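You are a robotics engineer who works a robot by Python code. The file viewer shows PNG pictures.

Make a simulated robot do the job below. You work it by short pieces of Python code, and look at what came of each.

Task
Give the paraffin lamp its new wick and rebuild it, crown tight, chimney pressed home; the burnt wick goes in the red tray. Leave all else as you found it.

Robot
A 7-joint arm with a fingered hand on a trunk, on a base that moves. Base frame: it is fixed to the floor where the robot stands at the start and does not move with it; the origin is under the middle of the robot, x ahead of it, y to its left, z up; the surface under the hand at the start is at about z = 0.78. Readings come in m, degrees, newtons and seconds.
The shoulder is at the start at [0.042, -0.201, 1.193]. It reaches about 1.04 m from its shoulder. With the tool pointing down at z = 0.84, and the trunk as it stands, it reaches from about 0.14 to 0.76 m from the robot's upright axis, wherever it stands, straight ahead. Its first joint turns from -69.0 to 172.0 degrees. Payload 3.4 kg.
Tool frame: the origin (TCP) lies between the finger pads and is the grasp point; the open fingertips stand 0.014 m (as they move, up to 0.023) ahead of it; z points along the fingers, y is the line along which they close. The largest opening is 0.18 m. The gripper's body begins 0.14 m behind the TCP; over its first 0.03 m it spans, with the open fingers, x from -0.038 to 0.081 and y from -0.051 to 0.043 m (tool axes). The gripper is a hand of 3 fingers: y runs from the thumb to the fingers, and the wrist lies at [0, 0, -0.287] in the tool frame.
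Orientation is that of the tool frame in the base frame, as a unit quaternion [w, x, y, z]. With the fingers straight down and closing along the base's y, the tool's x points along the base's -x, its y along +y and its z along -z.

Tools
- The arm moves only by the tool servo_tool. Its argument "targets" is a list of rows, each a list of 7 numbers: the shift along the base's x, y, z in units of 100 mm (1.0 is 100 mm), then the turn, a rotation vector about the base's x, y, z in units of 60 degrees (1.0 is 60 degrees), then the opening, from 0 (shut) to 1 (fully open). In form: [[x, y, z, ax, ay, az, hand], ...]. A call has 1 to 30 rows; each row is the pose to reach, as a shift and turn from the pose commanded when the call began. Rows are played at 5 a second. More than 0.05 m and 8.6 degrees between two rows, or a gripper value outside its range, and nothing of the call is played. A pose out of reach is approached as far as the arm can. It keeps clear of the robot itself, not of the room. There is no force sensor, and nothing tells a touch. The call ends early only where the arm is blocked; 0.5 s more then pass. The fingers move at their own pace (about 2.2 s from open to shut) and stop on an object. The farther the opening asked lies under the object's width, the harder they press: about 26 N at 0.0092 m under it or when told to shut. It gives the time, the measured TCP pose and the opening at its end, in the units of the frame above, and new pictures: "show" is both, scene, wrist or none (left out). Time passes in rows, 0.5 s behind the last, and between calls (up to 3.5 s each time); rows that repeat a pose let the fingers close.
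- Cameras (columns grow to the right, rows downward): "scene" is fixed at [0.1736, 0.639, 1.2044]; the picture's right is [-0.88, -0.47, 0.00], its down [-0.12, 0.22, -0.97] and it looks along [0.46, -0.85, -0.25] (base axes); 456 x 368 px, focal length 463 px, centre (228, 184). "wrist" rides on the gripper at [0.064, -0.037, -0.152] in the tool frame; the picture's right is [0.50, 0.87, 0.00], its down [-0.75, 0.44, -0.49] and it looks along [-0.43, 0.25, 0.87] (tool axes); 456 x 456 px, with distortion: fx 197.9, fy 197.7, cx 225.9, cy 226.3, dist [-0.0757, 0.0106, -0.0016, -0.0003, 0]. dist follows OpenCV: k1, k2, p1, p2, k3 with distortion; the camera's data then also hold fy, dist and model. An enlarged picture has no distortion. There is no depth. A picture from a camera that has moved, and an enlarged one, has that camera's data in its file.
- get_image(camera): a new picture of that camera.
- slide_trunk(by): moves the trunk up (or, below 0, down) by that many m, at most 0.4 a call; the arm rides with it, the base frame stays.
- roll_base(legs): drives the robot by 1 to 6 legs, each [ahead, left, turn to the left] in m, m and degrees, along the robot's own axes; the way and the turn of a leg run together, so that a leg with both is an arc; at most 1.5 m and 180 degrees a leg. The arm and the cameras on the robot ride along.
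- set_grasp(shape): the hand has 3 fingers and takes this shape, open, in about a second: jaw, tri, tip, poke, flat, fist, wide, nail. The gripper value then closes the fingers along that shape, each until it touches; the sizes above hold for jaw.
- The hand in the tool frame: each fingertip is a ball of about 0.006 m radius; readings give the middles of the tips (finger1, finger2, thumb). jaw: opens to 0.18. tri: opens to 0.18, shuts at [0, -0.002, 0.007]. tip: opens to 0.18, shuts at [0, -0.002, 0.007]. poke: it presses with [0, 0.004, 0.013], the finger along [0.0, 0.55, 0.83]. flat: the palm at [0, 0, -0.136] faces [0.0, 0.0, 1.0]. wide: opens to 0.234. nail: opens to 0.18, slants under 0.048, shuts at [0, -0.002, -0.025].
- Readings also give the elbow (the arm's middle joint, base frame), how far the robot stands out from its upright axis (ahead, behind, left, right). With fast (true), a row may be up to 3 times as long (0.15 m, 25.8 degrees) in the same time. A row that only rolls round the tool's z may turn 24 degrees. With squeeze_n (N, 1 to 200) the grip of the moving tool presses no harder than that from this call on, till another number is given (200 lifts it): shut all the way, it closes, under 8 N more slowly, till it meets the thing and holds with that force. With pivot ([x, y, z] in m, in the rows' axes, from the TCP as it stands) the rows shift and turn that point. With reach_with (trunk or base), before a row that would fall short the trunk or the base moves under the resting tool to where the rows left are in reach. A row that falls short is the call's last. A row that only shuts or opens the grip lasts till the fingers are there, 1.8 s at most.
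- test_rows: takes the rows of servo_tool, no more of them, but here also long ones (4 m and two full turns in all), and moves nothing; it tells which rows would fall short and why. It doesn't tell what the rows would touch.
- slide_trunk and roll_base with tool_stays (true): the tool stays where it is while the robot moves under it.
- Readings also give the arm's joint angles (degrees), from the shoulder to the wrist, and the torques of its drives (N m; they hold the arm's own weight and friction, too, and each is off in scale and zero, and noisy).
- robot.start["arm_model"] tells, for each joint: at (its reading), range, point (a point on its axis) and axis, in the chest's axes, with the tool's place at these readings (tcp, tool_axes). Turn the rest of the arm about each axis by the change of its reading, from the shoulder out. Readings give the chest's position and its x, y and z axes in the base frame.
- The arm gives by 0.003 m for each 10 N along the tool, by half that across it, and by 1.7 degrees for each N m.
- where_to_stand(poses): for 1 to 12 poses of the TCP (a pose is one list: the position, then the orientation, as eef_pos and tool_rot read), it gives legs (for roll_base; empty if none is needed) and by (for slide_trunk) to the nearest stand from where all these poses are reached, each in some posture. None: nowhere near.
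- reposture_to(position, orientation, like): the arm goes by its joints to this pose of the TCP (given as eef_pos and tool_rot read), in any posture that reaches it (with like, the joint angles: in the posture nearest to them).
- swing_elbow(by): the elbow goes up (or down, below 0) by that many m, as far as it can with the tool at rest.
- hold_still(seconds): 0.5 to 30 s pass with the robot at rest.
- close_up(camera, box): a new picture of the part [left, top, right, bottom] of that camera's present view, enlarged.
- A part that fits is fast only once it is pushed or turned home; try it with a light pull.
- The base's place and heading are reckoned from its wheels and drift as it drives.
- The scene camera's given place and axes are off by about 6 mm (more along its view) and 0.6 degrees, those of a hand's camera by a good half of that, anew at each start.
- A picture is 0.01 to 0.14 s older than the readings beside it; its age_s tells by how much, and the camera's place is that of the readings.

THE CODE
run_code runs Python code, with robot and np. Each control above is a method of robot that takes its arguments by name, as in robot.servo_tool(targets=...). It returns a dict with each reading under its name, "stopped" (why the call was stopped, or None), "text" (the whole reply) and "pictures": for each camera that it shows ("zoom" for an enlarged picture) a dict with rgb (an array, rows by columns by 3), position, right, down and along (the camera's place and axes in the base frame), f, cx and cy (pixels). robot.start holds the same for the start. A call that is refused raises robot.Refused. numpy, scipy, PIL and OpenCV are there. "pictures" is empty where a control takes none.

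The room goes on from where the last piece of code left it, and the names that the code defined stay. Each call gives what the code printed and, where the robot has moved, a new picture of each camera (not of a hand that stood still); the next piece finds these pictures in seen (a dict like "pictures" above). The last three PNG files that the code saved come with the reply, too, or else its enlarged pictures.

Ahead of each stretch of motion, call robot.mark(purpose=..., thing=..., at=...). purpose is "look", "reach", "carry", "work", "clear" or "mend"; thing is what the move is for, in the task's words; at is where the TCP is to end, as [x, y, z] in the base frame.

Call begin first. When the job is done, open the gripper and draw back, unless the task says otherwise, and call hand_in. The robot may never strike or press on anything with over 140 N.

Request:
begin()

```text
The code runs in /workdir/runs/start0.
time: 0.0
eef_pos: [0.4403, 0.0525, 1.1054]
tool_rot: [-0.001, 0.0, 1.0, 0.0]
gripper_width: 0.1798
shape: jaw
fingertips: [[0.0832, 0.0482, 0.0072], [-0.0829, 0.0488, 0.0065], [0.0001, -0.0964, 0.0067]]
joint angles: [107.4, 17.1, -76.5, 92.7, -76.1, 106.5, 169.1]
joint torques: [20.29, -0.41, 8.42, -1.32, 0.78, -0.05, 0.08]
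elbow: [0.4074, -0.2834, 1.2883]
trunk travel left (down, up): [-0.3, 0.242]
robot x, y, heading: [-0.0008, -0.001, 0.2]
stands out: [0.551, 0.255, 0.236, 0.359]
chest position: [0.0257, -0.0026, 1.1933]
chest axes: [[0.9971, 0.0002, -0.0755], [0.0, 1.0, 0.0024], [0.0755, -0.0024, 0.9971]]
at 0 s; pictures: scene, wrist
```

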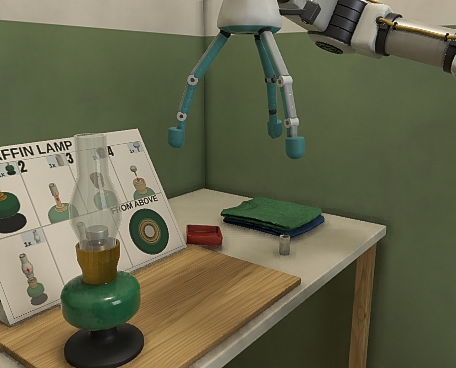

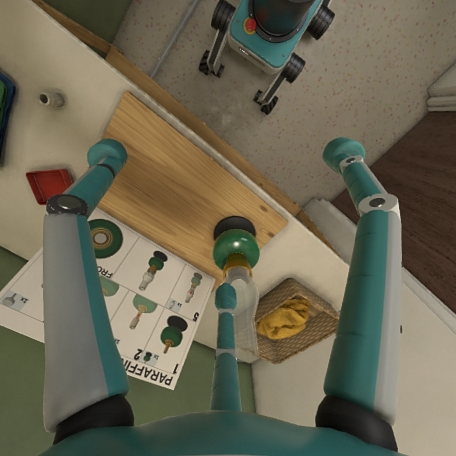

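```python
from PIL import Image
import cv2, json
print(robot.start.keys())
print(robot.start['arm_model'])
for k,v in robot.start['pictures'].items():
    print(k,{a:b for a,b in v.items() if a!='rgb'})
def save(p,name,scale=1):
    im=Image.fromarray(p['rgb'])
    if scale!=1: im=im.resize((int(im.width*scale),int(im.height*scale)),Image.LANCZOS)
    im.save(name)
def cu(cam,box,name=None):
    r=robot.close_up(camera=cam,box=box)
    p=r['pictures']['zoom']
    if name: save(p,name)
    return p
a=cu('scene',[0,120,200,330],'a.png')
b=cu('scene',[40,210,170,368],'b.png')
c=cu('scene',[170,190,340,290],'c.png')
print({k:v for k,v in a.items() if k!='rgb'},a['rgb'].shape)
```

```text
dict_keys(['stopped', 'text', 'time', 'eef_pos', 'tool_rot', 'gripper_width', 'shape', 'fingertips', 'joint angles', 'joint torques', 'elbow', 'trunk travel left (down, up)', 'robot x, y, heading', 'stands out', 'chest position', 'chest axes', 'pictures', 'arm_model'])
{'at': [107.4, 17.07, -76.47, 92.66, -76.11, 106.48, 169.1], 'range': [[-66.0, 170.0], [-23.0, 147.0], [-147.0, 147.0], [2.0, 144.0], [-164.0, 164.0], [-115.0, 115.0], [-172.0, 172.0]], 'point': [[0.0157, -0.1232, 0.0007], [0.0157, -0.1981, 0.0008], [0.1209, -0.2319, 0.0343], [0.3727, -0.281, 0.1222], [0.4203, -0.1818, 0.1653], [0.3938, 0.0584, 0.2311], [0.398, 0.0582, 0.1762]], 'axis': [[-0.0002, -1.0, 0.0024], [0.3025, -0.0023, -0.9531], [0.9111, -0.2929, 0.2899], [-0.3596, -0.2214, 0.9065], [0.1589, 0.9427, 0.2933], [-0.9789, 0.1891, -0.0773], [0.078, -0.0038, -0.9969]], 'slides': [False, False, False, False, False, False, False], 'tcp': [0.4161, 0.0573, -0.0553], 'tool_axes': [[-0.997, -0.0001, -0.078], [0.0002, 1.0, -0.0038], [0.078, -0.0038, -0.9969]]}
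scene {'position': array([0.1736, 0.639 , 1.2044]), 'right': array([-0.8814, -0.4724,  0.    ]), 'down': array([-0.117 ,  0.2183, -0.9688]), 'along': array([ 0.4577, -0.8539, -0.2477]), 'f': 462.8, 'cx': 228.0, 'cy': 184.0, 'age_s': 0.051}
wrist {'position': array([0.377 , 0.0154, 1.258 ]), 'right': array([-5.014e-01,  8.653e-01,  8.000e-04]), 'down': array([0.754 , 0.4364, 0.491 ]), 'along': array([ 0.4245,  0.2468, -0.8711]), 'f': 197.9, 'cx': 225.9, 'cy': 226.3, 'fy': 197.7, 'dist': array([-0.0757,  0.0106, -0.0016, -0.0003,  0.    ]), 'model': 'radial', 'age_s': 0.021}
{'position': array([0.1736, 0.639 , 1.2044]), 'right': array([-0.8814, -0.4724,  0.    ]), 'down': array([-0.117 ,  0.2183, -0.9688]), 'along': array([ 0.4577, -0.8539, -0.2477]), 'f': 811.1, 'cx': 399.5, 'cy': 112.2, 'age_s': 0.051} (368, 456, 3)
at 0 s; pictures: a.png, b.png, c.png
```

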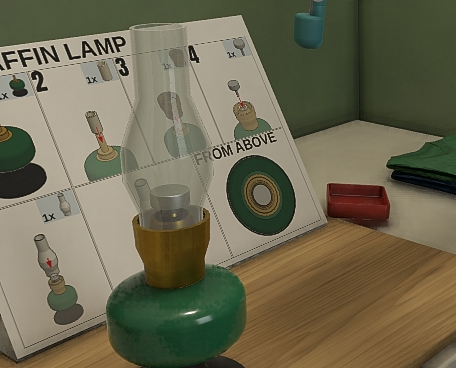

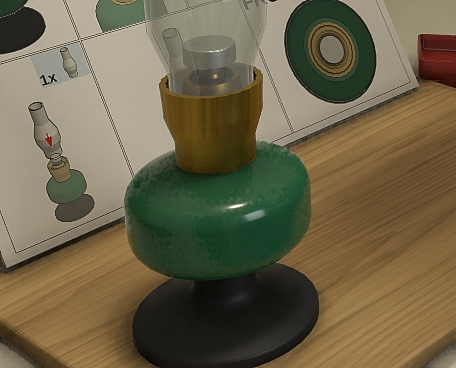

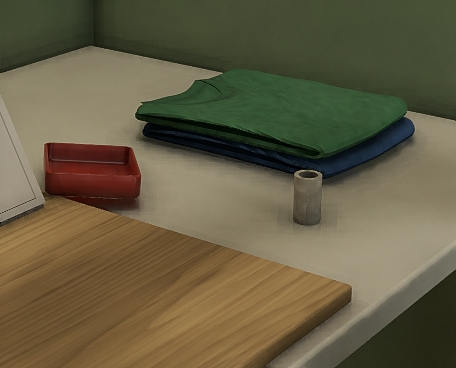

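```python
a=cu('wrist',[70,200,230,400],'a.png')
b=cu('scene',[0,140,85,230],'b.png')
c=cu('scene',[80,130,175,220],'c.png')
for n in 'abc':
    im=Image.open(n+'.png'); 
    if n=='a': im=im.rotate(180)
    im.resize((im.width*2,im.height*2),Image.LANCZOS).save(n+'.png')
```

```text
at 0 s; pictures: a.png, b.png, c.png
```

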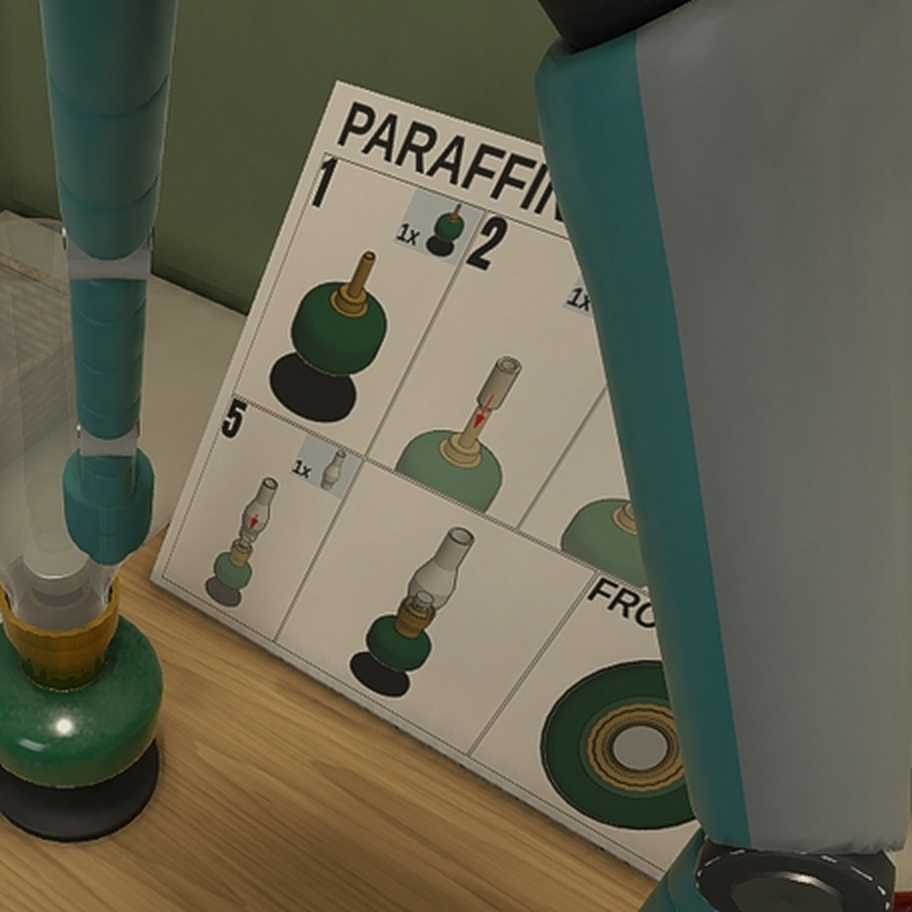

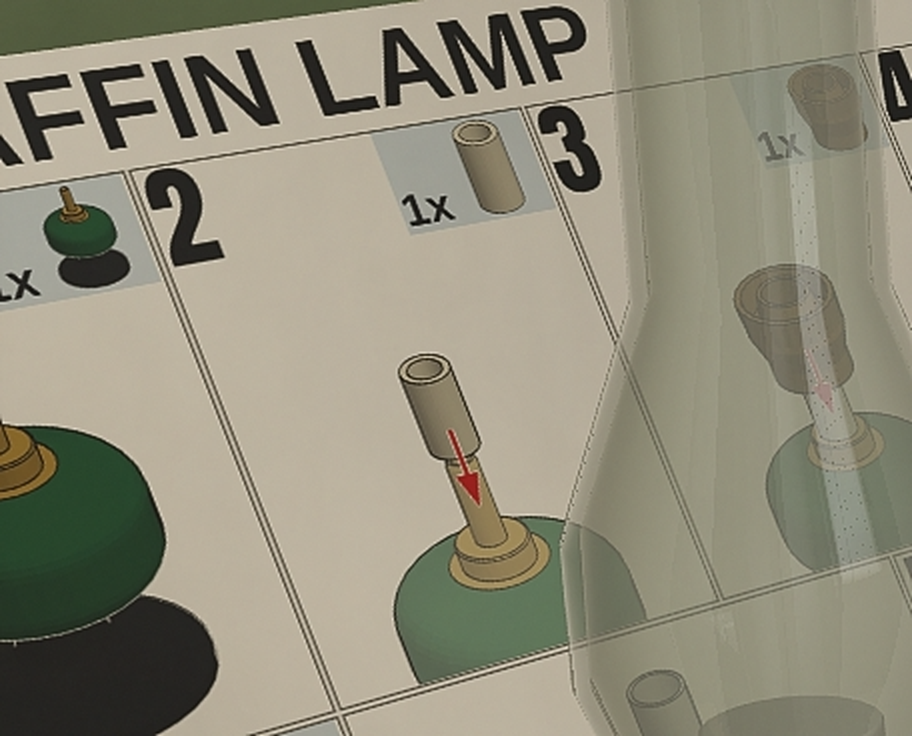

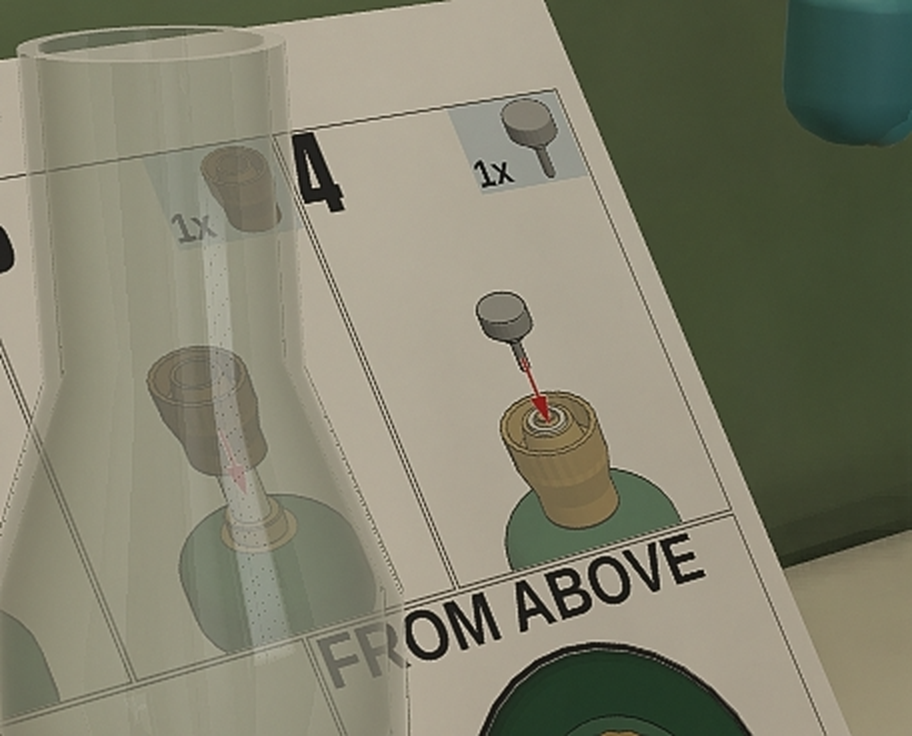

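```python
def cu2(cam,box,name,rot=0):
    p=cu(cam,box)
    im=Image.fromarray(p['rgb'])
    if rot: im=im.rotate(rot)
    im.resize((im.width*2,im.height*2),Image.LANCZOS).save(name)
    return p
s1=cu2('scene',[58,215,140,290],'a.png')
w1=cu2('wrist',[190,205,280,295],'b.png')
s2=cu2('scene',[50,280,159,368],'c.png')
for p in (s1,w1,s2): print({k:v for k,v in p.items() if k!='rgb'},p['rgb'].shape)
```

```text
{'position': array([0.1736, 0.639 , 1.2044]), 'right': array([-0.8814, -0.4724,  0.    ]), 'down': array([-0.117 ,  0.2183, -0.9688]), 'along': array([ 0.4577, -0.8539, -0.2477]), 'f': 2271.0, 'cx': 861.0, 'cy': -152.1, 'age_s': 0.051} (368, 456, 3)
{'position': array([0.377 , 0.0154, 1.258 ]), 'right': array([-5.014e-01,  8.653e-01,  8.000e-04]), 'down': array([0.754 , 0.4364, 0.491 ]), 'along': array([ 0.4245,  0.2468, -0.8711]), 'f': 987.0, 'cx': 181.3, 'cy': 106.8, 'age_s': 0.021} (456, 456, 3)
{'position': array([0.1736, 0.639 , 1.2044]), 'right': array([-0.8814, -0.4724,  0.    ]), 'down': array([-0.117 ,  0.2183, -0.9688]), 'along': array([ 0.4577, -0.8539, -0.2477]), 'f': 1935.6, 'cx': 744.5, 'cy': -401.5, 'age_s': 0.051} (368, 456, 3)
at 0 s; pictures: a.png, b.png, c.png
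```

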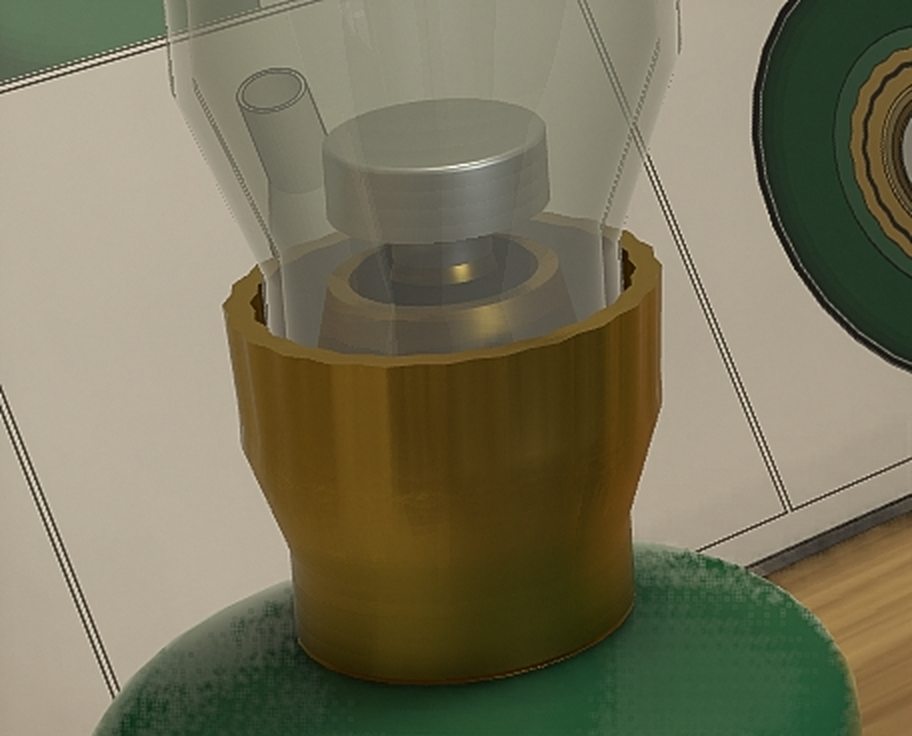

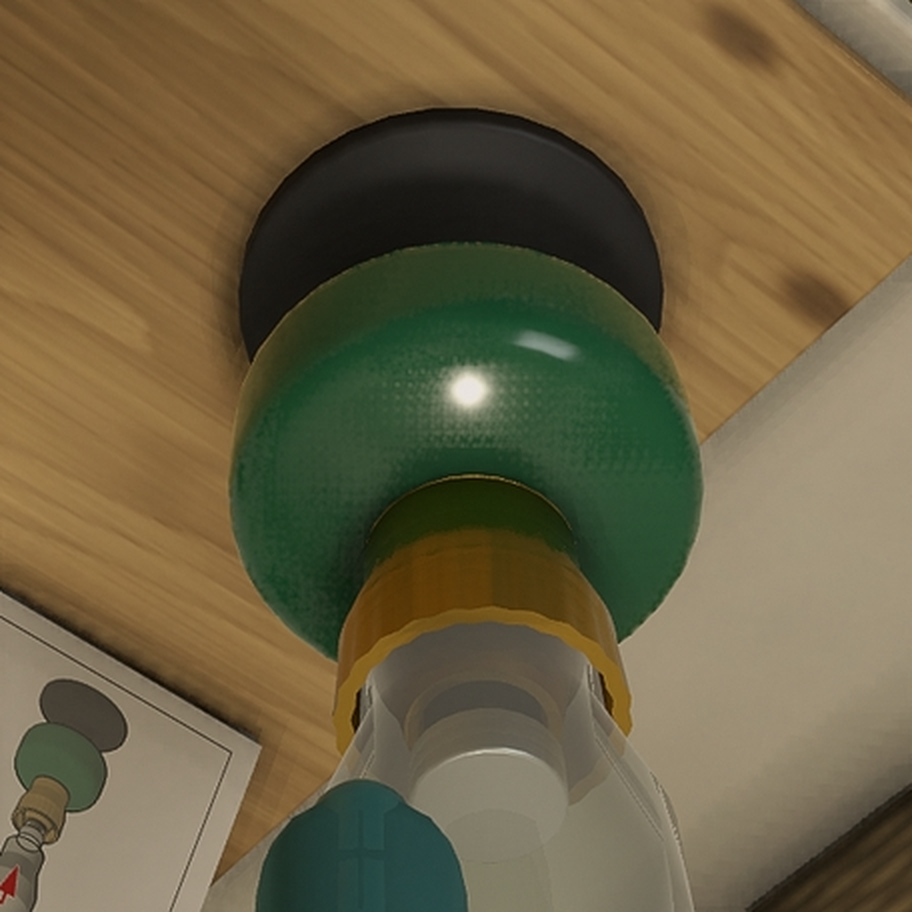

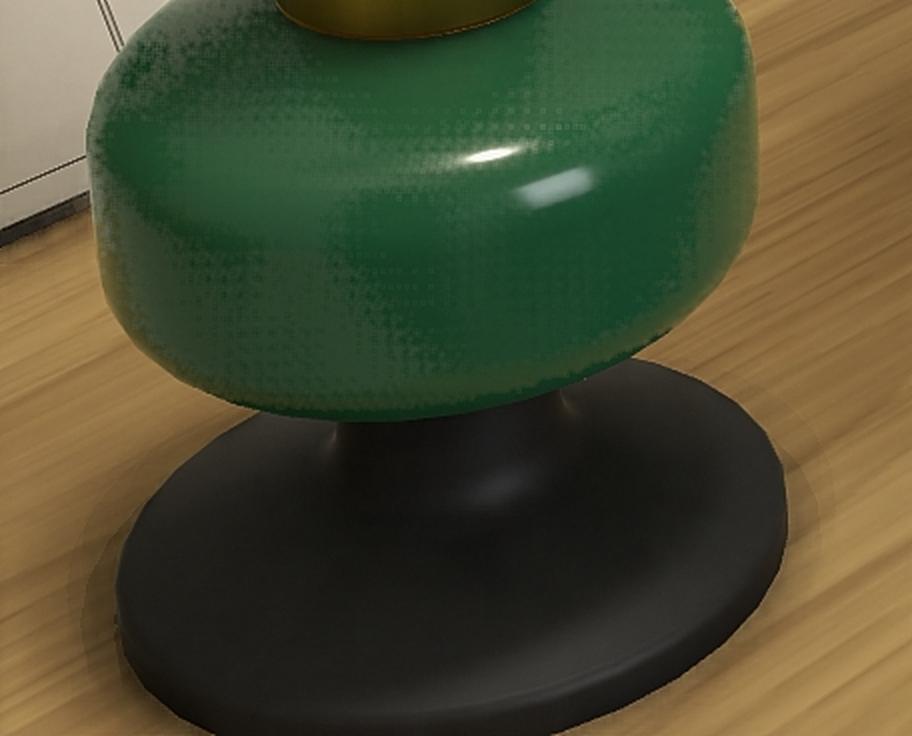

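```python
from scipy.spatial.transform import Rotation as Rot
from scipy.optimize import least_squares
def ray(p,u,v):
    fy=p.get('fy',p['f'])
    x=(u-p['cx'])/p['f']; y=(v-p['cy'])/fy
    if 'dist' in p:
        K=np.array([[p['f'],0,p['cx']],[0,fy,p['cy']],[0,0,1]])
        x,y=cv2.undistortPointsIter(np.array([[[u,v]]],float),K,np.array(p['dist']),None,None,(3,50,1e-9))[0,0]
    d=p['right']*x+p['down']*y+p['along']
    return np.array(p['position']),d/np.linalg.norm(d)
def proj(p,X):
    X=np.atleast_2d(X)-p['position']
    z=X@p['along']; x=X@p['right']/z; y=X@p['down']/z
    if 'dist' in p:
        k1,k2,p1,p2,k3=p['dist']; r2=x*x+y*y
        f=1+k1*r2+k2*r2**2+k3*r2**3
        x,y=x*f+2*p1*x*y+p2*(r2+2*x*x), y*f+p1*(r2+2*y*y)+2*p2*x*y
    return np.stack([x*p['f']+p['cx'],y*p.get('fy',p['f'])+p['cy']],1)
def tri(rays):
    A=np.zeros((3,3));b=np.zeros(3)
    for o,d in rays:
        M=np.eye(3)-np.outer(d,d);A+=M;b+=M@o
    X=np.linalg.solve(A,b)
    return X,[float(np.linalg.norm(np.cross(X-o,d))) for o,d in rays]
def onz(p,u,v,z):
    o,d=ray(p,u,v); return o+d*(z-o[2])/d[2]
def Rq(q): return Rot.from_quat([q[1],q[2],q[3],q[0]])
np.set_printoptions(precision=4,suppress=True,linewidth=160)
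# coordinates in the doubled pictures -> original: (u-0.5)/2
def R2(p,u,v): return ray(p,(u-0.5)/2,(v-0.5)/2)
print('spreader top',tri([R2(s1,435,133),R2(w1,490,805)]))
print('base',tri([R2(s2,452,560),R2(w1,452,300)]))
S0=robot.start['pictures']['scene'];W0=robot.start['pictures']['wrist']
print('wick',tri([ray(S0,285,236),ray(W0,44,98)]))
print('board corner',tri([ray(S0,300.5,278),ray(W0,127,91)]))
w2=cu2('wrist',[20,65,140,185],'a.png')
s3=cu2('scene',[250,220,325,290],'b.png')
s4=cu2('scene',[155,70,315,180],'c.png')
for p in (w2,s3,s4): print({k:v for k,v in p.items() if k in('f','cx','cy')})
```

```text
spreader top (array([0.6207, 0.1853, 0.9802]), [0.005248202120366718, 0.0052482021203667135])
base (array([0.6217, 0.1855, 0.7926]), [0.0062378077756298275, 0.00623780777563005])
wick (array([ 0.5264, -0.3163,  0.8214]), [0.008313164566883212, 0.008313164566883292])
board corner (array([ 0.4396, -0.1799,  0.794 ]), [0.007828724949259062, 0.007828724949259033])
{'f': 625.0, 'cx': 731.7, 'cy': 580.1}
{'f': 2433.3, 'cx': -84.8, 'cy': -189.3}
{'f': 1319.1, 'cx': 208.1, 'cy': 352.1}
at 0 s; pictures: a.png, b.png, c.png
```

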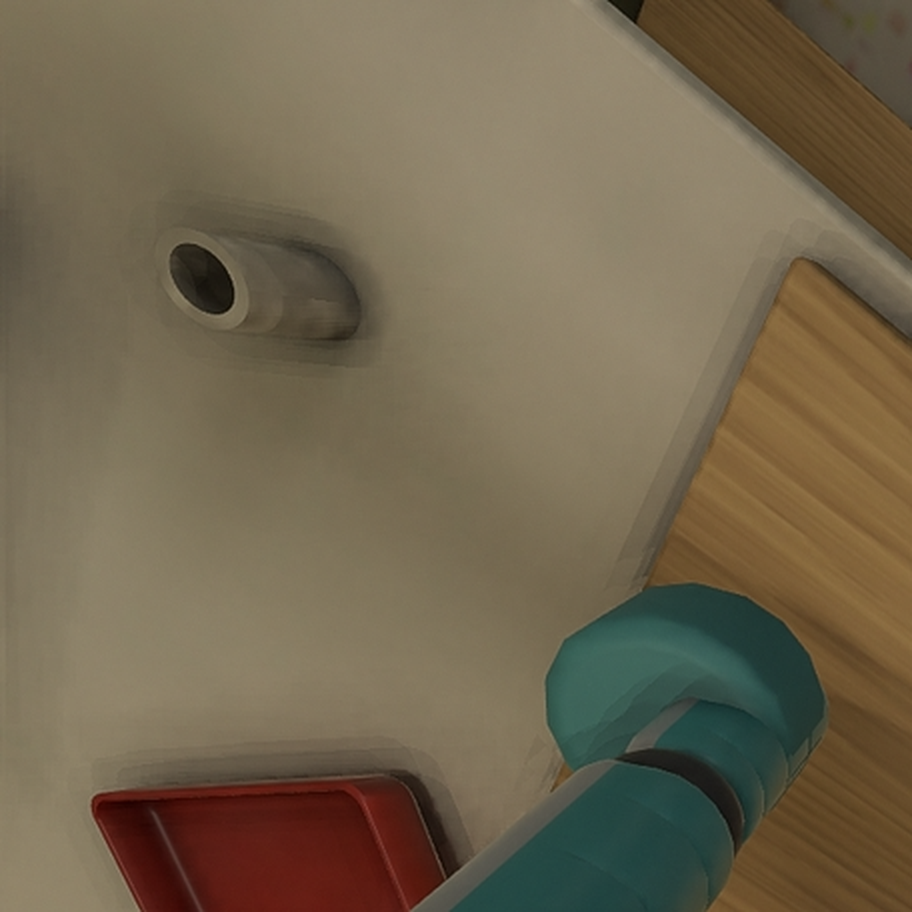

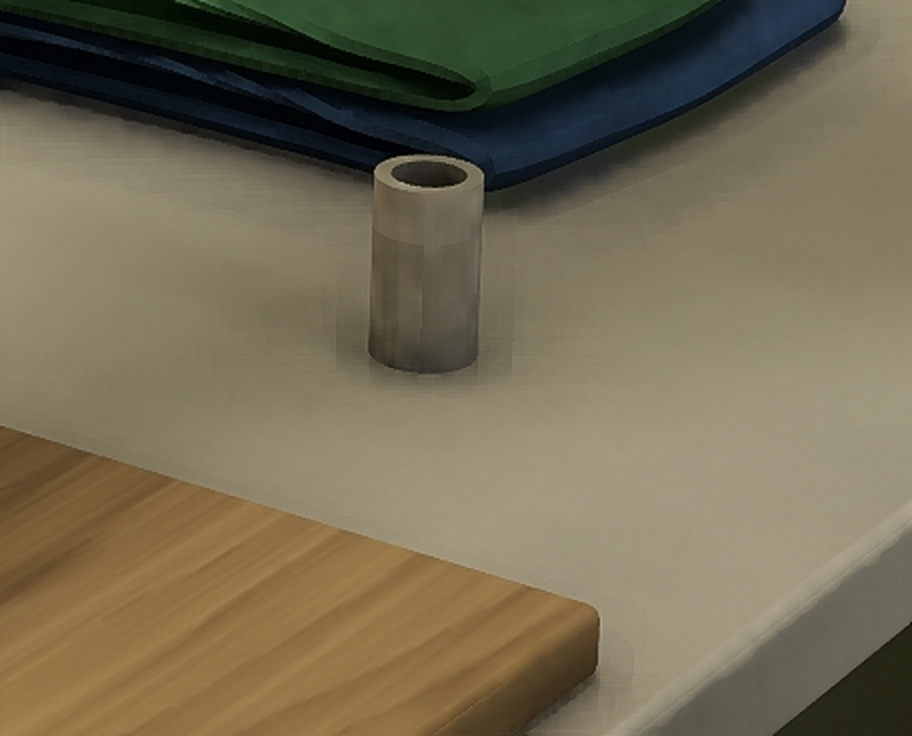

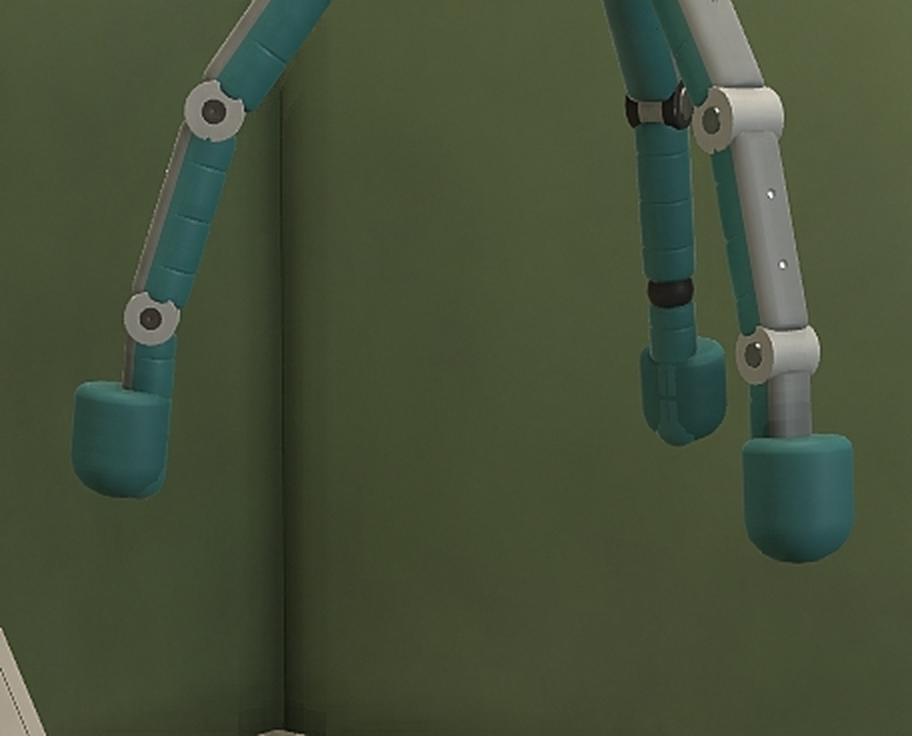

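```python
def topmap(p,z,x0,x1,y0,y1,res=0.0012):
    xs=np.arange(x1,x0,-res); ys=np.arange(y1,y0,-res)
    X,Y=np.meshgrid(xs,ys,indexing='ij')
    P=np.stack([X.ravel(),Y.ravel(),np.full(X.size,z)],1)
    uv=proj(p,P).astype(np.float32)
    im=cv2.remap(p['rgb'],uv[:,0].reshape(X.shape),uv[:,1].reshape(X.shape),cv2.INTER_CUBIC)
    im=np.ascontiguousarray(im)
    for x in np.arange(np.ceil(x0*10)/10,x1,0.1):
        r=int((x1-x)/res); cv2.line(im,(0,r),(im.shape[1],r),(0,255,255),1); cv2.putText(im,'%.1f'%x,(2,r-2),0,0.4,(255,255,0),1)
    for y in np.arange(np.ceil(y0*10)/10,y1,0.1):
        c=int((y1-y)/res); cv2.line(im,(c,0),(c,im.shape[0]),(0,255,255),1); cv2.putText(im,'%.1f'%y,(c+2,12),0,0.4,(255,255,0),1)
    return im
Image.fromarray(topmap(W0,0.795,0.3,1.0,-0.55,0.6)).save('a.png')
Image.fromarray(topmap(W0,0.0,-0.35,0.8,-0.7,0.9,0.002)).save('b.png')
save(W0,'c.png',2)
print('chimney top',[ (o+d*np.hypot(0.621-o[0],0.185-o[1])/np.hypot(d[0],d[1])) for o,d in [ray(S0,90,135)]])
q=[0,0,1,0]
poses=[[0.621,0.185,1.08]+q,[0.621,0.185,1.17]+q,[0.621,0.185,0.93]+q,[0.526,-0.316,0.81]+q,[0.69,-0.27,0.82]+q,[0.55,-0.05,0.82]+q]
print(robot.where_to_stand(poses=poses)['text'])
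print(robot.test_rows(targets=[[1.8,1.33,0.6,0,0,0,1],[1.8,1.33,-0.2,0,0,0,1],[1.8,1.33,-1.7,0,0,0,1]])['text'])
```

```text
chimney top [array([0.6233, 0.1873, 1.1153])]
legs: [[0.15, 0.075, 0.0]]
by: 0.0
every row is in reach
fingertips at the last pose, as now bent (base frame): [[0.536, 0.234, 0.929], [0.702, 0.234, 0.929], [0.619, 0.09, 0.929]]
at 0 s; pictures: scene, wrist, a.png, b.png, c.png
```

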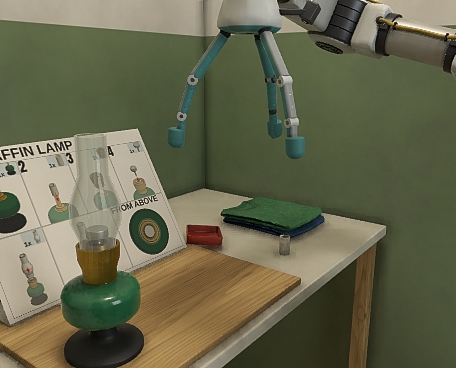

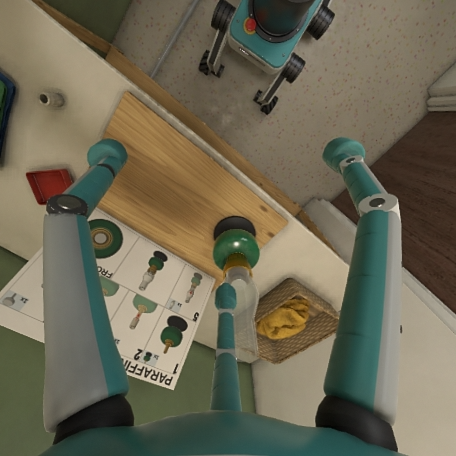

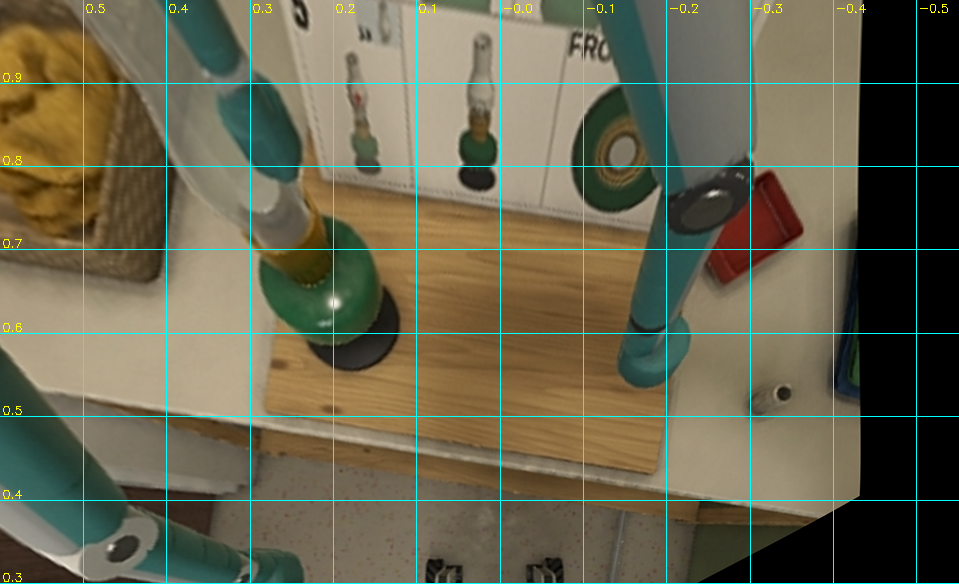

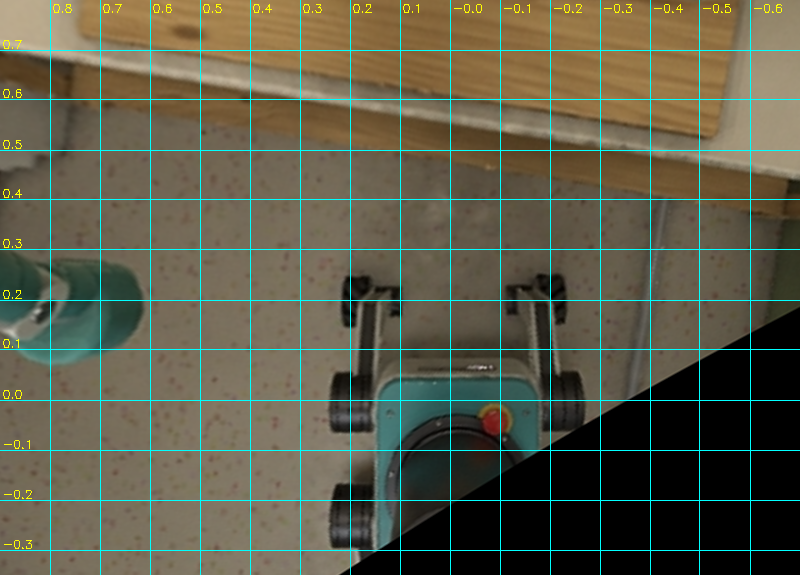

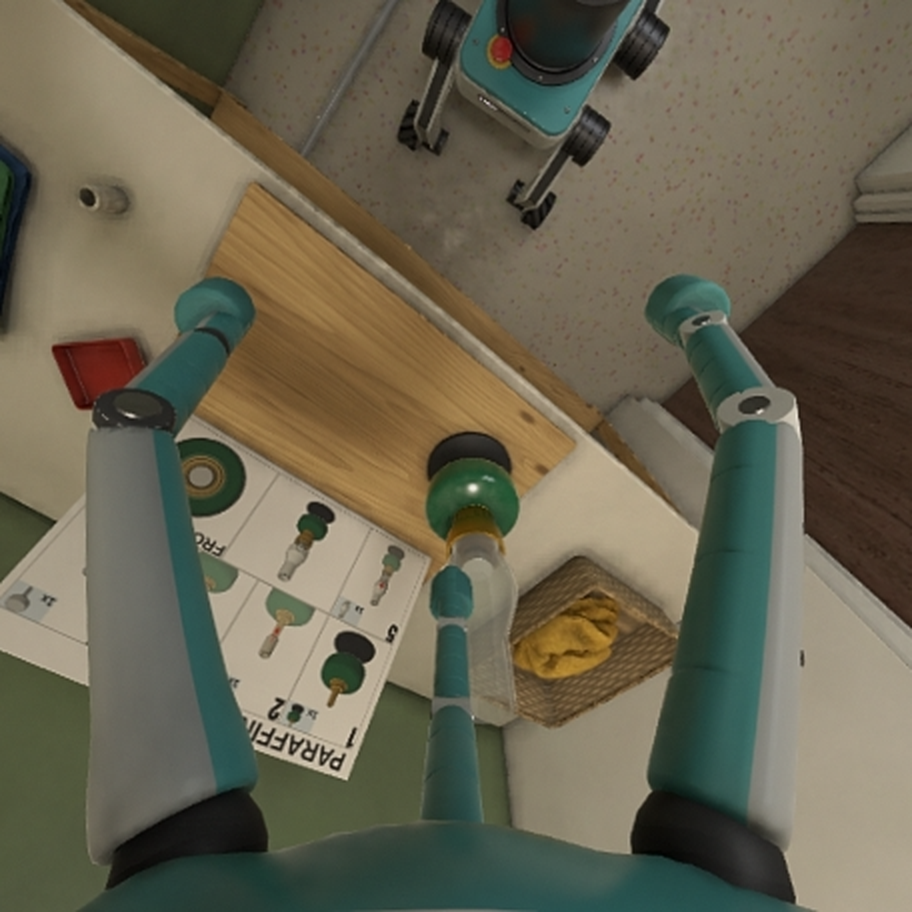

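```python
st=robot.start
def tips_world(r):
    R=Rq(r['tool_rot']); return np.array(r['eef_pos'])+R.apply(np.array(r['fingertips']))
T=tips_world(st); print(T)
def ov(p,pts,name,scale=2,rad=3):
    im=cv2.resize(p['rgb'],None,fx=scale,fy=scale,interpolation=cv2.INTER_CUBIC)
    for u,v in proj(p,pts):
        if np.isfinite(u) and abs(u)<5000 and abs(v)<5000: cv2.circle(im,(int(round((u+.5)*scale-.5)),int(round((v+.5)*scale-.5))),rad,(255,0,255),-1)
    Image.fromarray(im).save(name)
z1=cu('scene',[255,105,320,165]); ov(z1,T,'a.png')
z2=cu('scene',[145,100,210,160]); ov(z2,T,'b.png')
z3=cu('wrist',[70,110,390,350]); ov(z3,T,'c.png')
def tr(pts):
    p0=np.array(st['eef_pos'])
    rows=[list((np.array(p[:3])-p0)*10)+[0,0,p[3]/60,1] for p in pts]
    print(robot.test_rows(targets=rows)['text'])
tr([[.621,.185,1.15,30],[.621,.185,1.08,30],[.621,.185,1.17,30],[.6,0.0,1.17,30],[.6,0,0.94,30],[.621,.185,1.0,30],[.526,-.316,.9,30],[.526,-.316,.81,30],[.71,-.28,.81,30]])
tr([[.621,.185,1.15,0],[.621,.185,.95,0],[.621,.185,.95,100],[.621,.185,.95,200],[.621,.185,.95,300]])
```

```text
[[ 0.3571  0.1007  1.0984]
 [ 0.5232  0.1013  1.0987]
 [ 0.4402 -0.0439  1.0987]]
every row is in reach
fingertips at the last pose, as now bent (base frame): [[0.613, -0.279, 0.804], [0.757, -0.196, 0.804], [0.757, -0.363, 0.804]]
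every row is in reach
fingertips at the last pose, as now bent (base frame): [[0.62, 0.281, 0.944], [0.703, 0.138, 0.944], [0.537, 0.138, 0.944]]
at 0 s; pictures: scene, wrist, a.png, b.png, c.png
```

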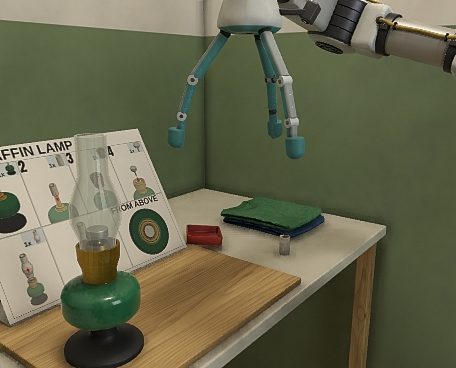

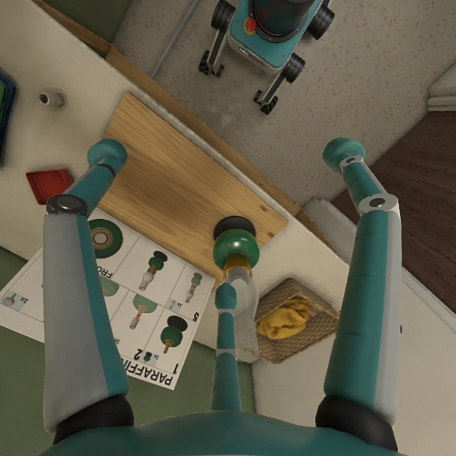

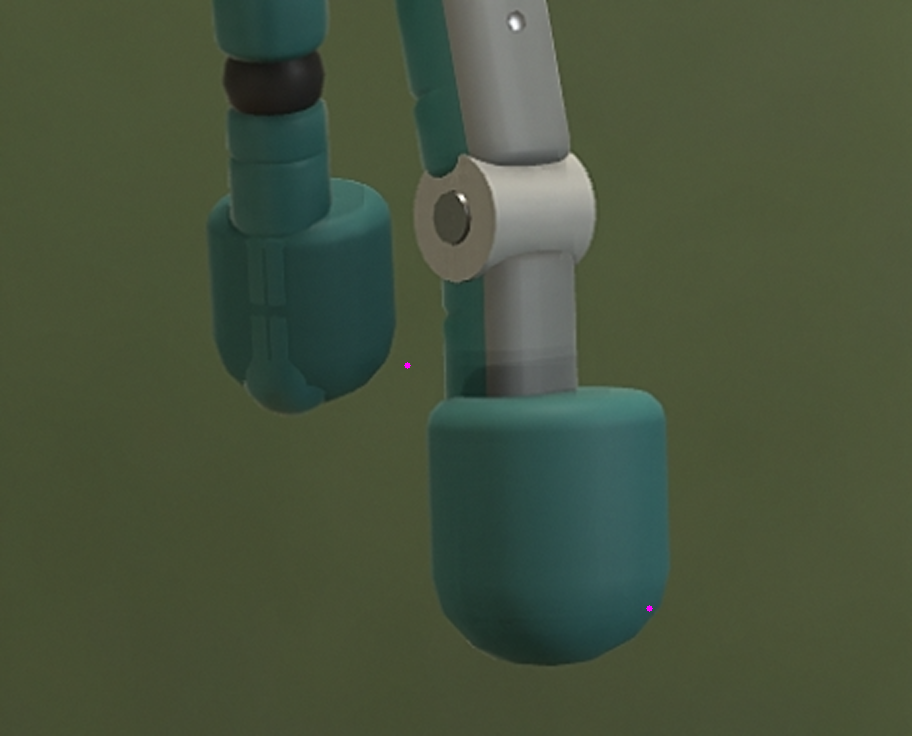

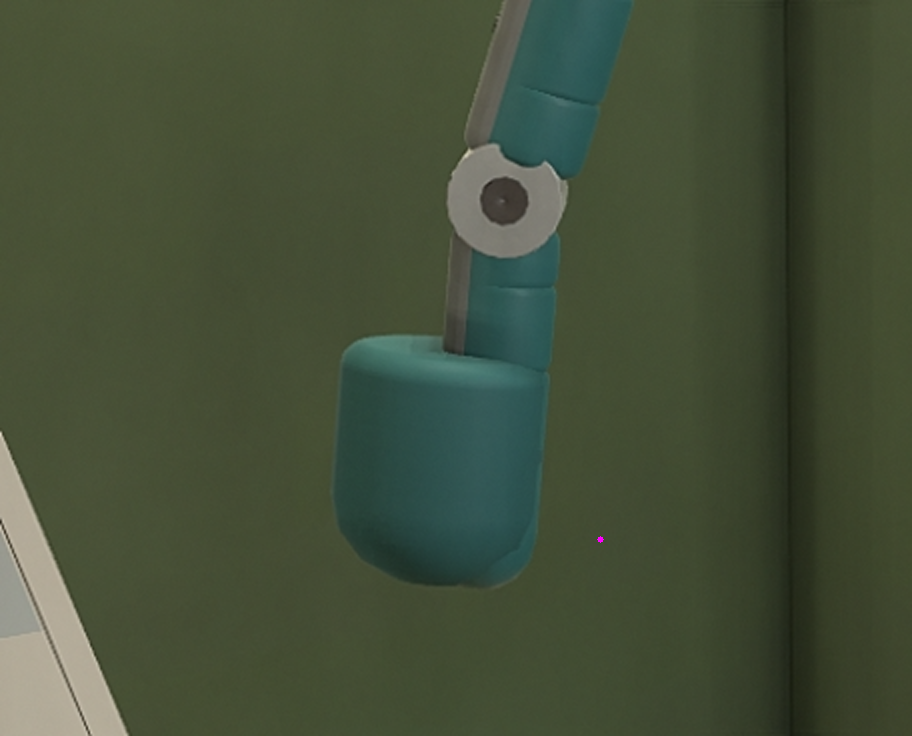

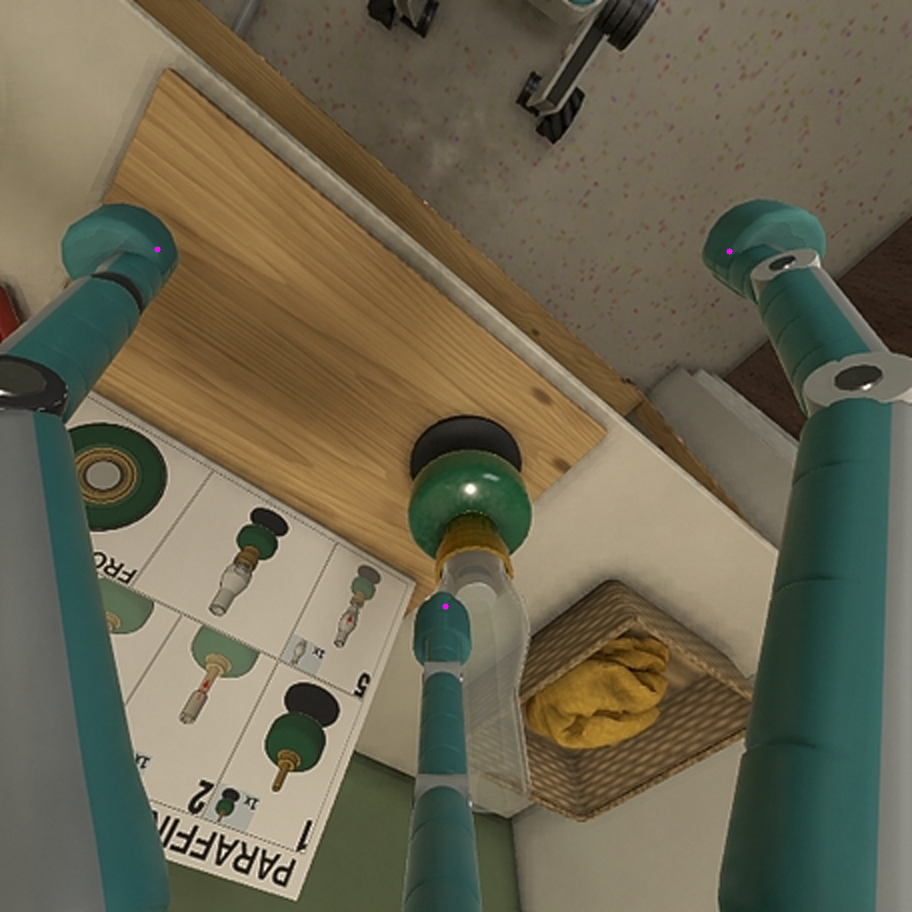

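```python
def crops(cam,centers,half,name,cols=3,size=304):
    ps=[];tiles=[]
    H=368 if cam=='scene' else 456
    for (u,v) in centers:
        hw=half; hh=half*H/456
        l=min(max(u-hw,0),456-2*hw); t=min(max(v-hh,0),H-2*hh)
        p=cu(cam,[l,t,l+2*hw,t+2*hh]); ps.append(p)
        im=p['rgb'].copy()
        tiles.append(im)
    while len(tiles)%cols: tiles.append(np.zeros_like(tiles[0]))
    Image.fromarray(np.vstack([np.hstack(tiles[i:i+cols]) for i in range(0,len(tiles),cols)])).save(name)
    return ps
cs=crops('scene',[(298,279),(10,320),(205,235),(138,135),(90,140),(110,205)],38,'a.png')
cw=crops('wrist',[(127,93),(213,280),(50,185),(30,320),(240,345),(120,250)],38,'b.png')
```

```text
at 0 s; pictures: a.png, b.png
```

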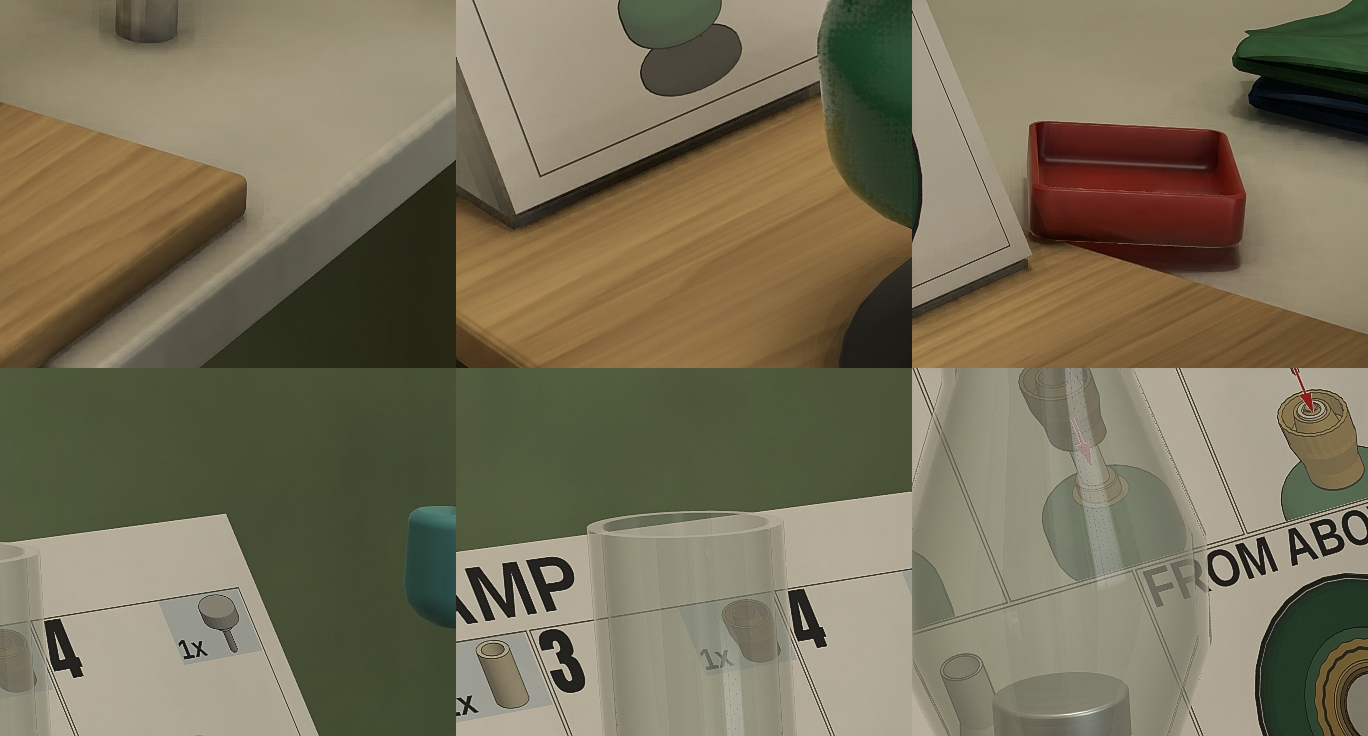

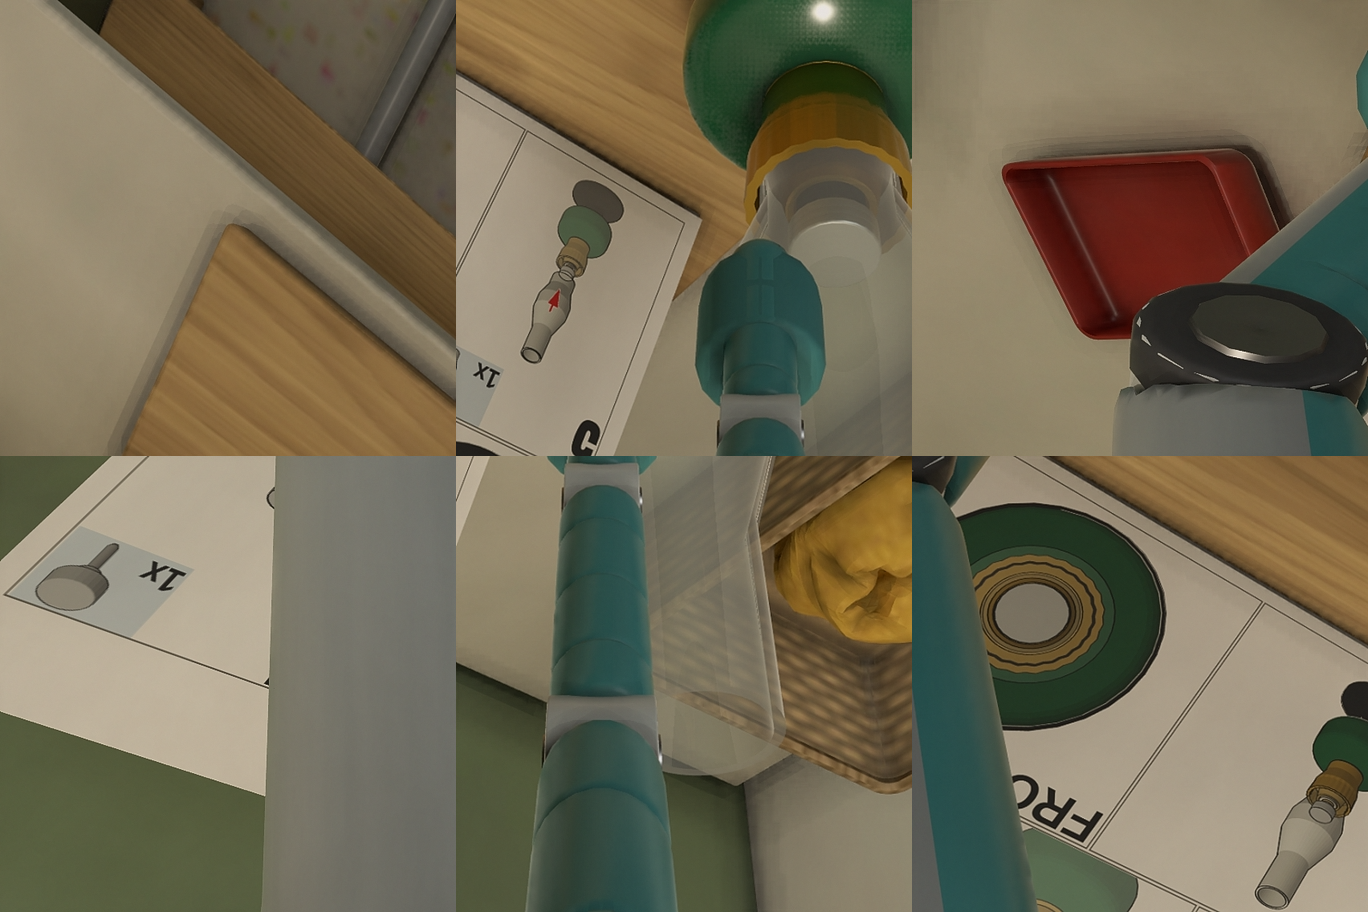

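```python
CAL={'scene':np.zeros(6),'wrist':np.zeros(6)}
def kind(p): return 'scene' if np.linalg.norm(np.array(p['position'])-S0['position'])<1e-3 else 'wrist'
def cor(p,c=None):
    if p.get('_c'): return p
    if c is None: c=CAL
    c=c[kind(p)]
    M=np.stack([p['right'],p['down'],p['along']],1)
    U,_,Vt=np.linalg.svd(M); M=U@Vt
    M2=M@Rot.from_rotvec(c[:3]).as_matrix()
    q=dict(p); q['position']=p['position']+M@c[3:]; q['right'],q['down'],q['along']=M2.T; q['_c']=True
    return q
def h(u,v): return ((u-.5)/2,(v-.5)/2)
OBS={ # name: list of (pic,u,v,sigma_px)
'bc':[(cs[0],246,177,3),(cw[0],231,222,3)],
'c_in_bl':[(cs[1],83,176,1),(cw[1],229,223,1)],
'c_out_bl':[(cs[1],59,215,1.5),(cw[1],245,217,1.5)],
'c_in_tr':[(cs[3],238,220,1),(cw[3],5,139,1)],
'wick':[(s3,*h(428.5,173),1),(w2,*h(202,279),1)],
'spr':[(s1,*h(435,133),1),(w1,*h(490,805),2)],
'cF':[(cs[5],218,201,2),(cw[5],178,392,2)],
}
KNOWN=[(z1,T[2],*h(288,367),3),(z2,T[1],*h(485,536),3),(z1,T[0],*h(520,606),4),(cw[1],T[1],305,265,4)]
def BA(verbose=True):
    names=list(OBS)
    X0=[tri([ray(cor(p),u,v) for p,u,v,s in OBS[n]])[0] for n in names]
    def res(x):
        c={'scene':x[:6],'wrist':x[6:12]}
        r=list(x[:3]/np.radians(.6))+list(x[3:6]/[.006,.006,.01])+list(x[6:9]/np.radians(.35))+list(x[9:12]/[.0035,.0035,.005])
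        for i,n in enumerate(names):
            for p,u,v,s in OBS[n]:
                r+=list((proj(cor(p,c),x[12+3*i:15+3*i])[0]-[u,v])/s)
        for p,X,u,v,s in KNOWN: r+=list((proj(cor(p,c),X)[0]-[u,v])/s)
        return np.array(r)
    s=least_squares(res,np.concatenate([CAL['scene'],CAL['wrist']]+X0),x_scale=0.01,loss='soft_l1',f_scale=2)
    CAL['scene']=s.x[:6];CAL['wrist']=s.x[6:12]
    cov=np.linalg.inv(s.jac.T@s.jac); sd=np.sqrt(np.diag(cov))
    PT={n:s.x[12+3*i:15+3*i] for i,n in enumerate(names)}
    if verbose:
        for k in CAL: print(k,np.degrees(CAL[k][:3]),CAL[k][3:])
        for i,n in enumerate(names): print(n,PT[n],sd[12+3*i:15+3*i],[np.round(proj(cor(p),PT[n])[0]-[u,v],1).tolist() for p,u,v,_ in OBS[n]])
        print([np.round(proj(cor(p),X)[0]-[u,v],1).tolist() for p,X,u,v,_ in KNOWN])
    return PT
PT=BA()
```

```text
scene [ 0.1814  0.6219 -0.0513] [ 0.0064  0.0025 -0.0033]
wrist [-0.0437  0.077   0.3722] [ 0.001   0.0001 -0.0012]
bc [ 0.4292 -0.1817  0.7959] [0.0021 0.0026 0.0027] [[0.5, 0.0], [-0.1, 0.5]]
c_in_bl [0.7815 0.2045 0.8086] [0.0031 0.0019 0.0028] [[-0.2, -0.2], [0.0, -0.5]]
c_out_bl [0.7807 0.2133 0.8016] [0.0032 0.002  0.0029] [[0.4, 0.3], [-0.1, 1.0]]
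c_in_tr [ 0.8438 -0.2139  1.0355] [0.0037 0.0029 0.0023] [[-0.2, -0.3], [0.0, -0.3]]
wick [ 0.5155 -0.3154  0.824 ] [0.0025 0.0031 0.0027] [[-0.2, -0.0], [0.0, -0.2]]
spr [0.612  0.1811 0.9834] [0.0015 0.0013 0.0013] [[-0.0, -0.0], [0.0, -0.2]]
cF [ 0.8044 -0.0538  0.9215] [0.0031 0.002  0.0024] [[1.0, 1.1], [-0.1, 1.9]]
[[2.2, 0.4], [-0.3, 0.3], [-1.4, -0.5], [0.2, 0.7]]
at 0 s; pictures: none, as the robot has not moved
```

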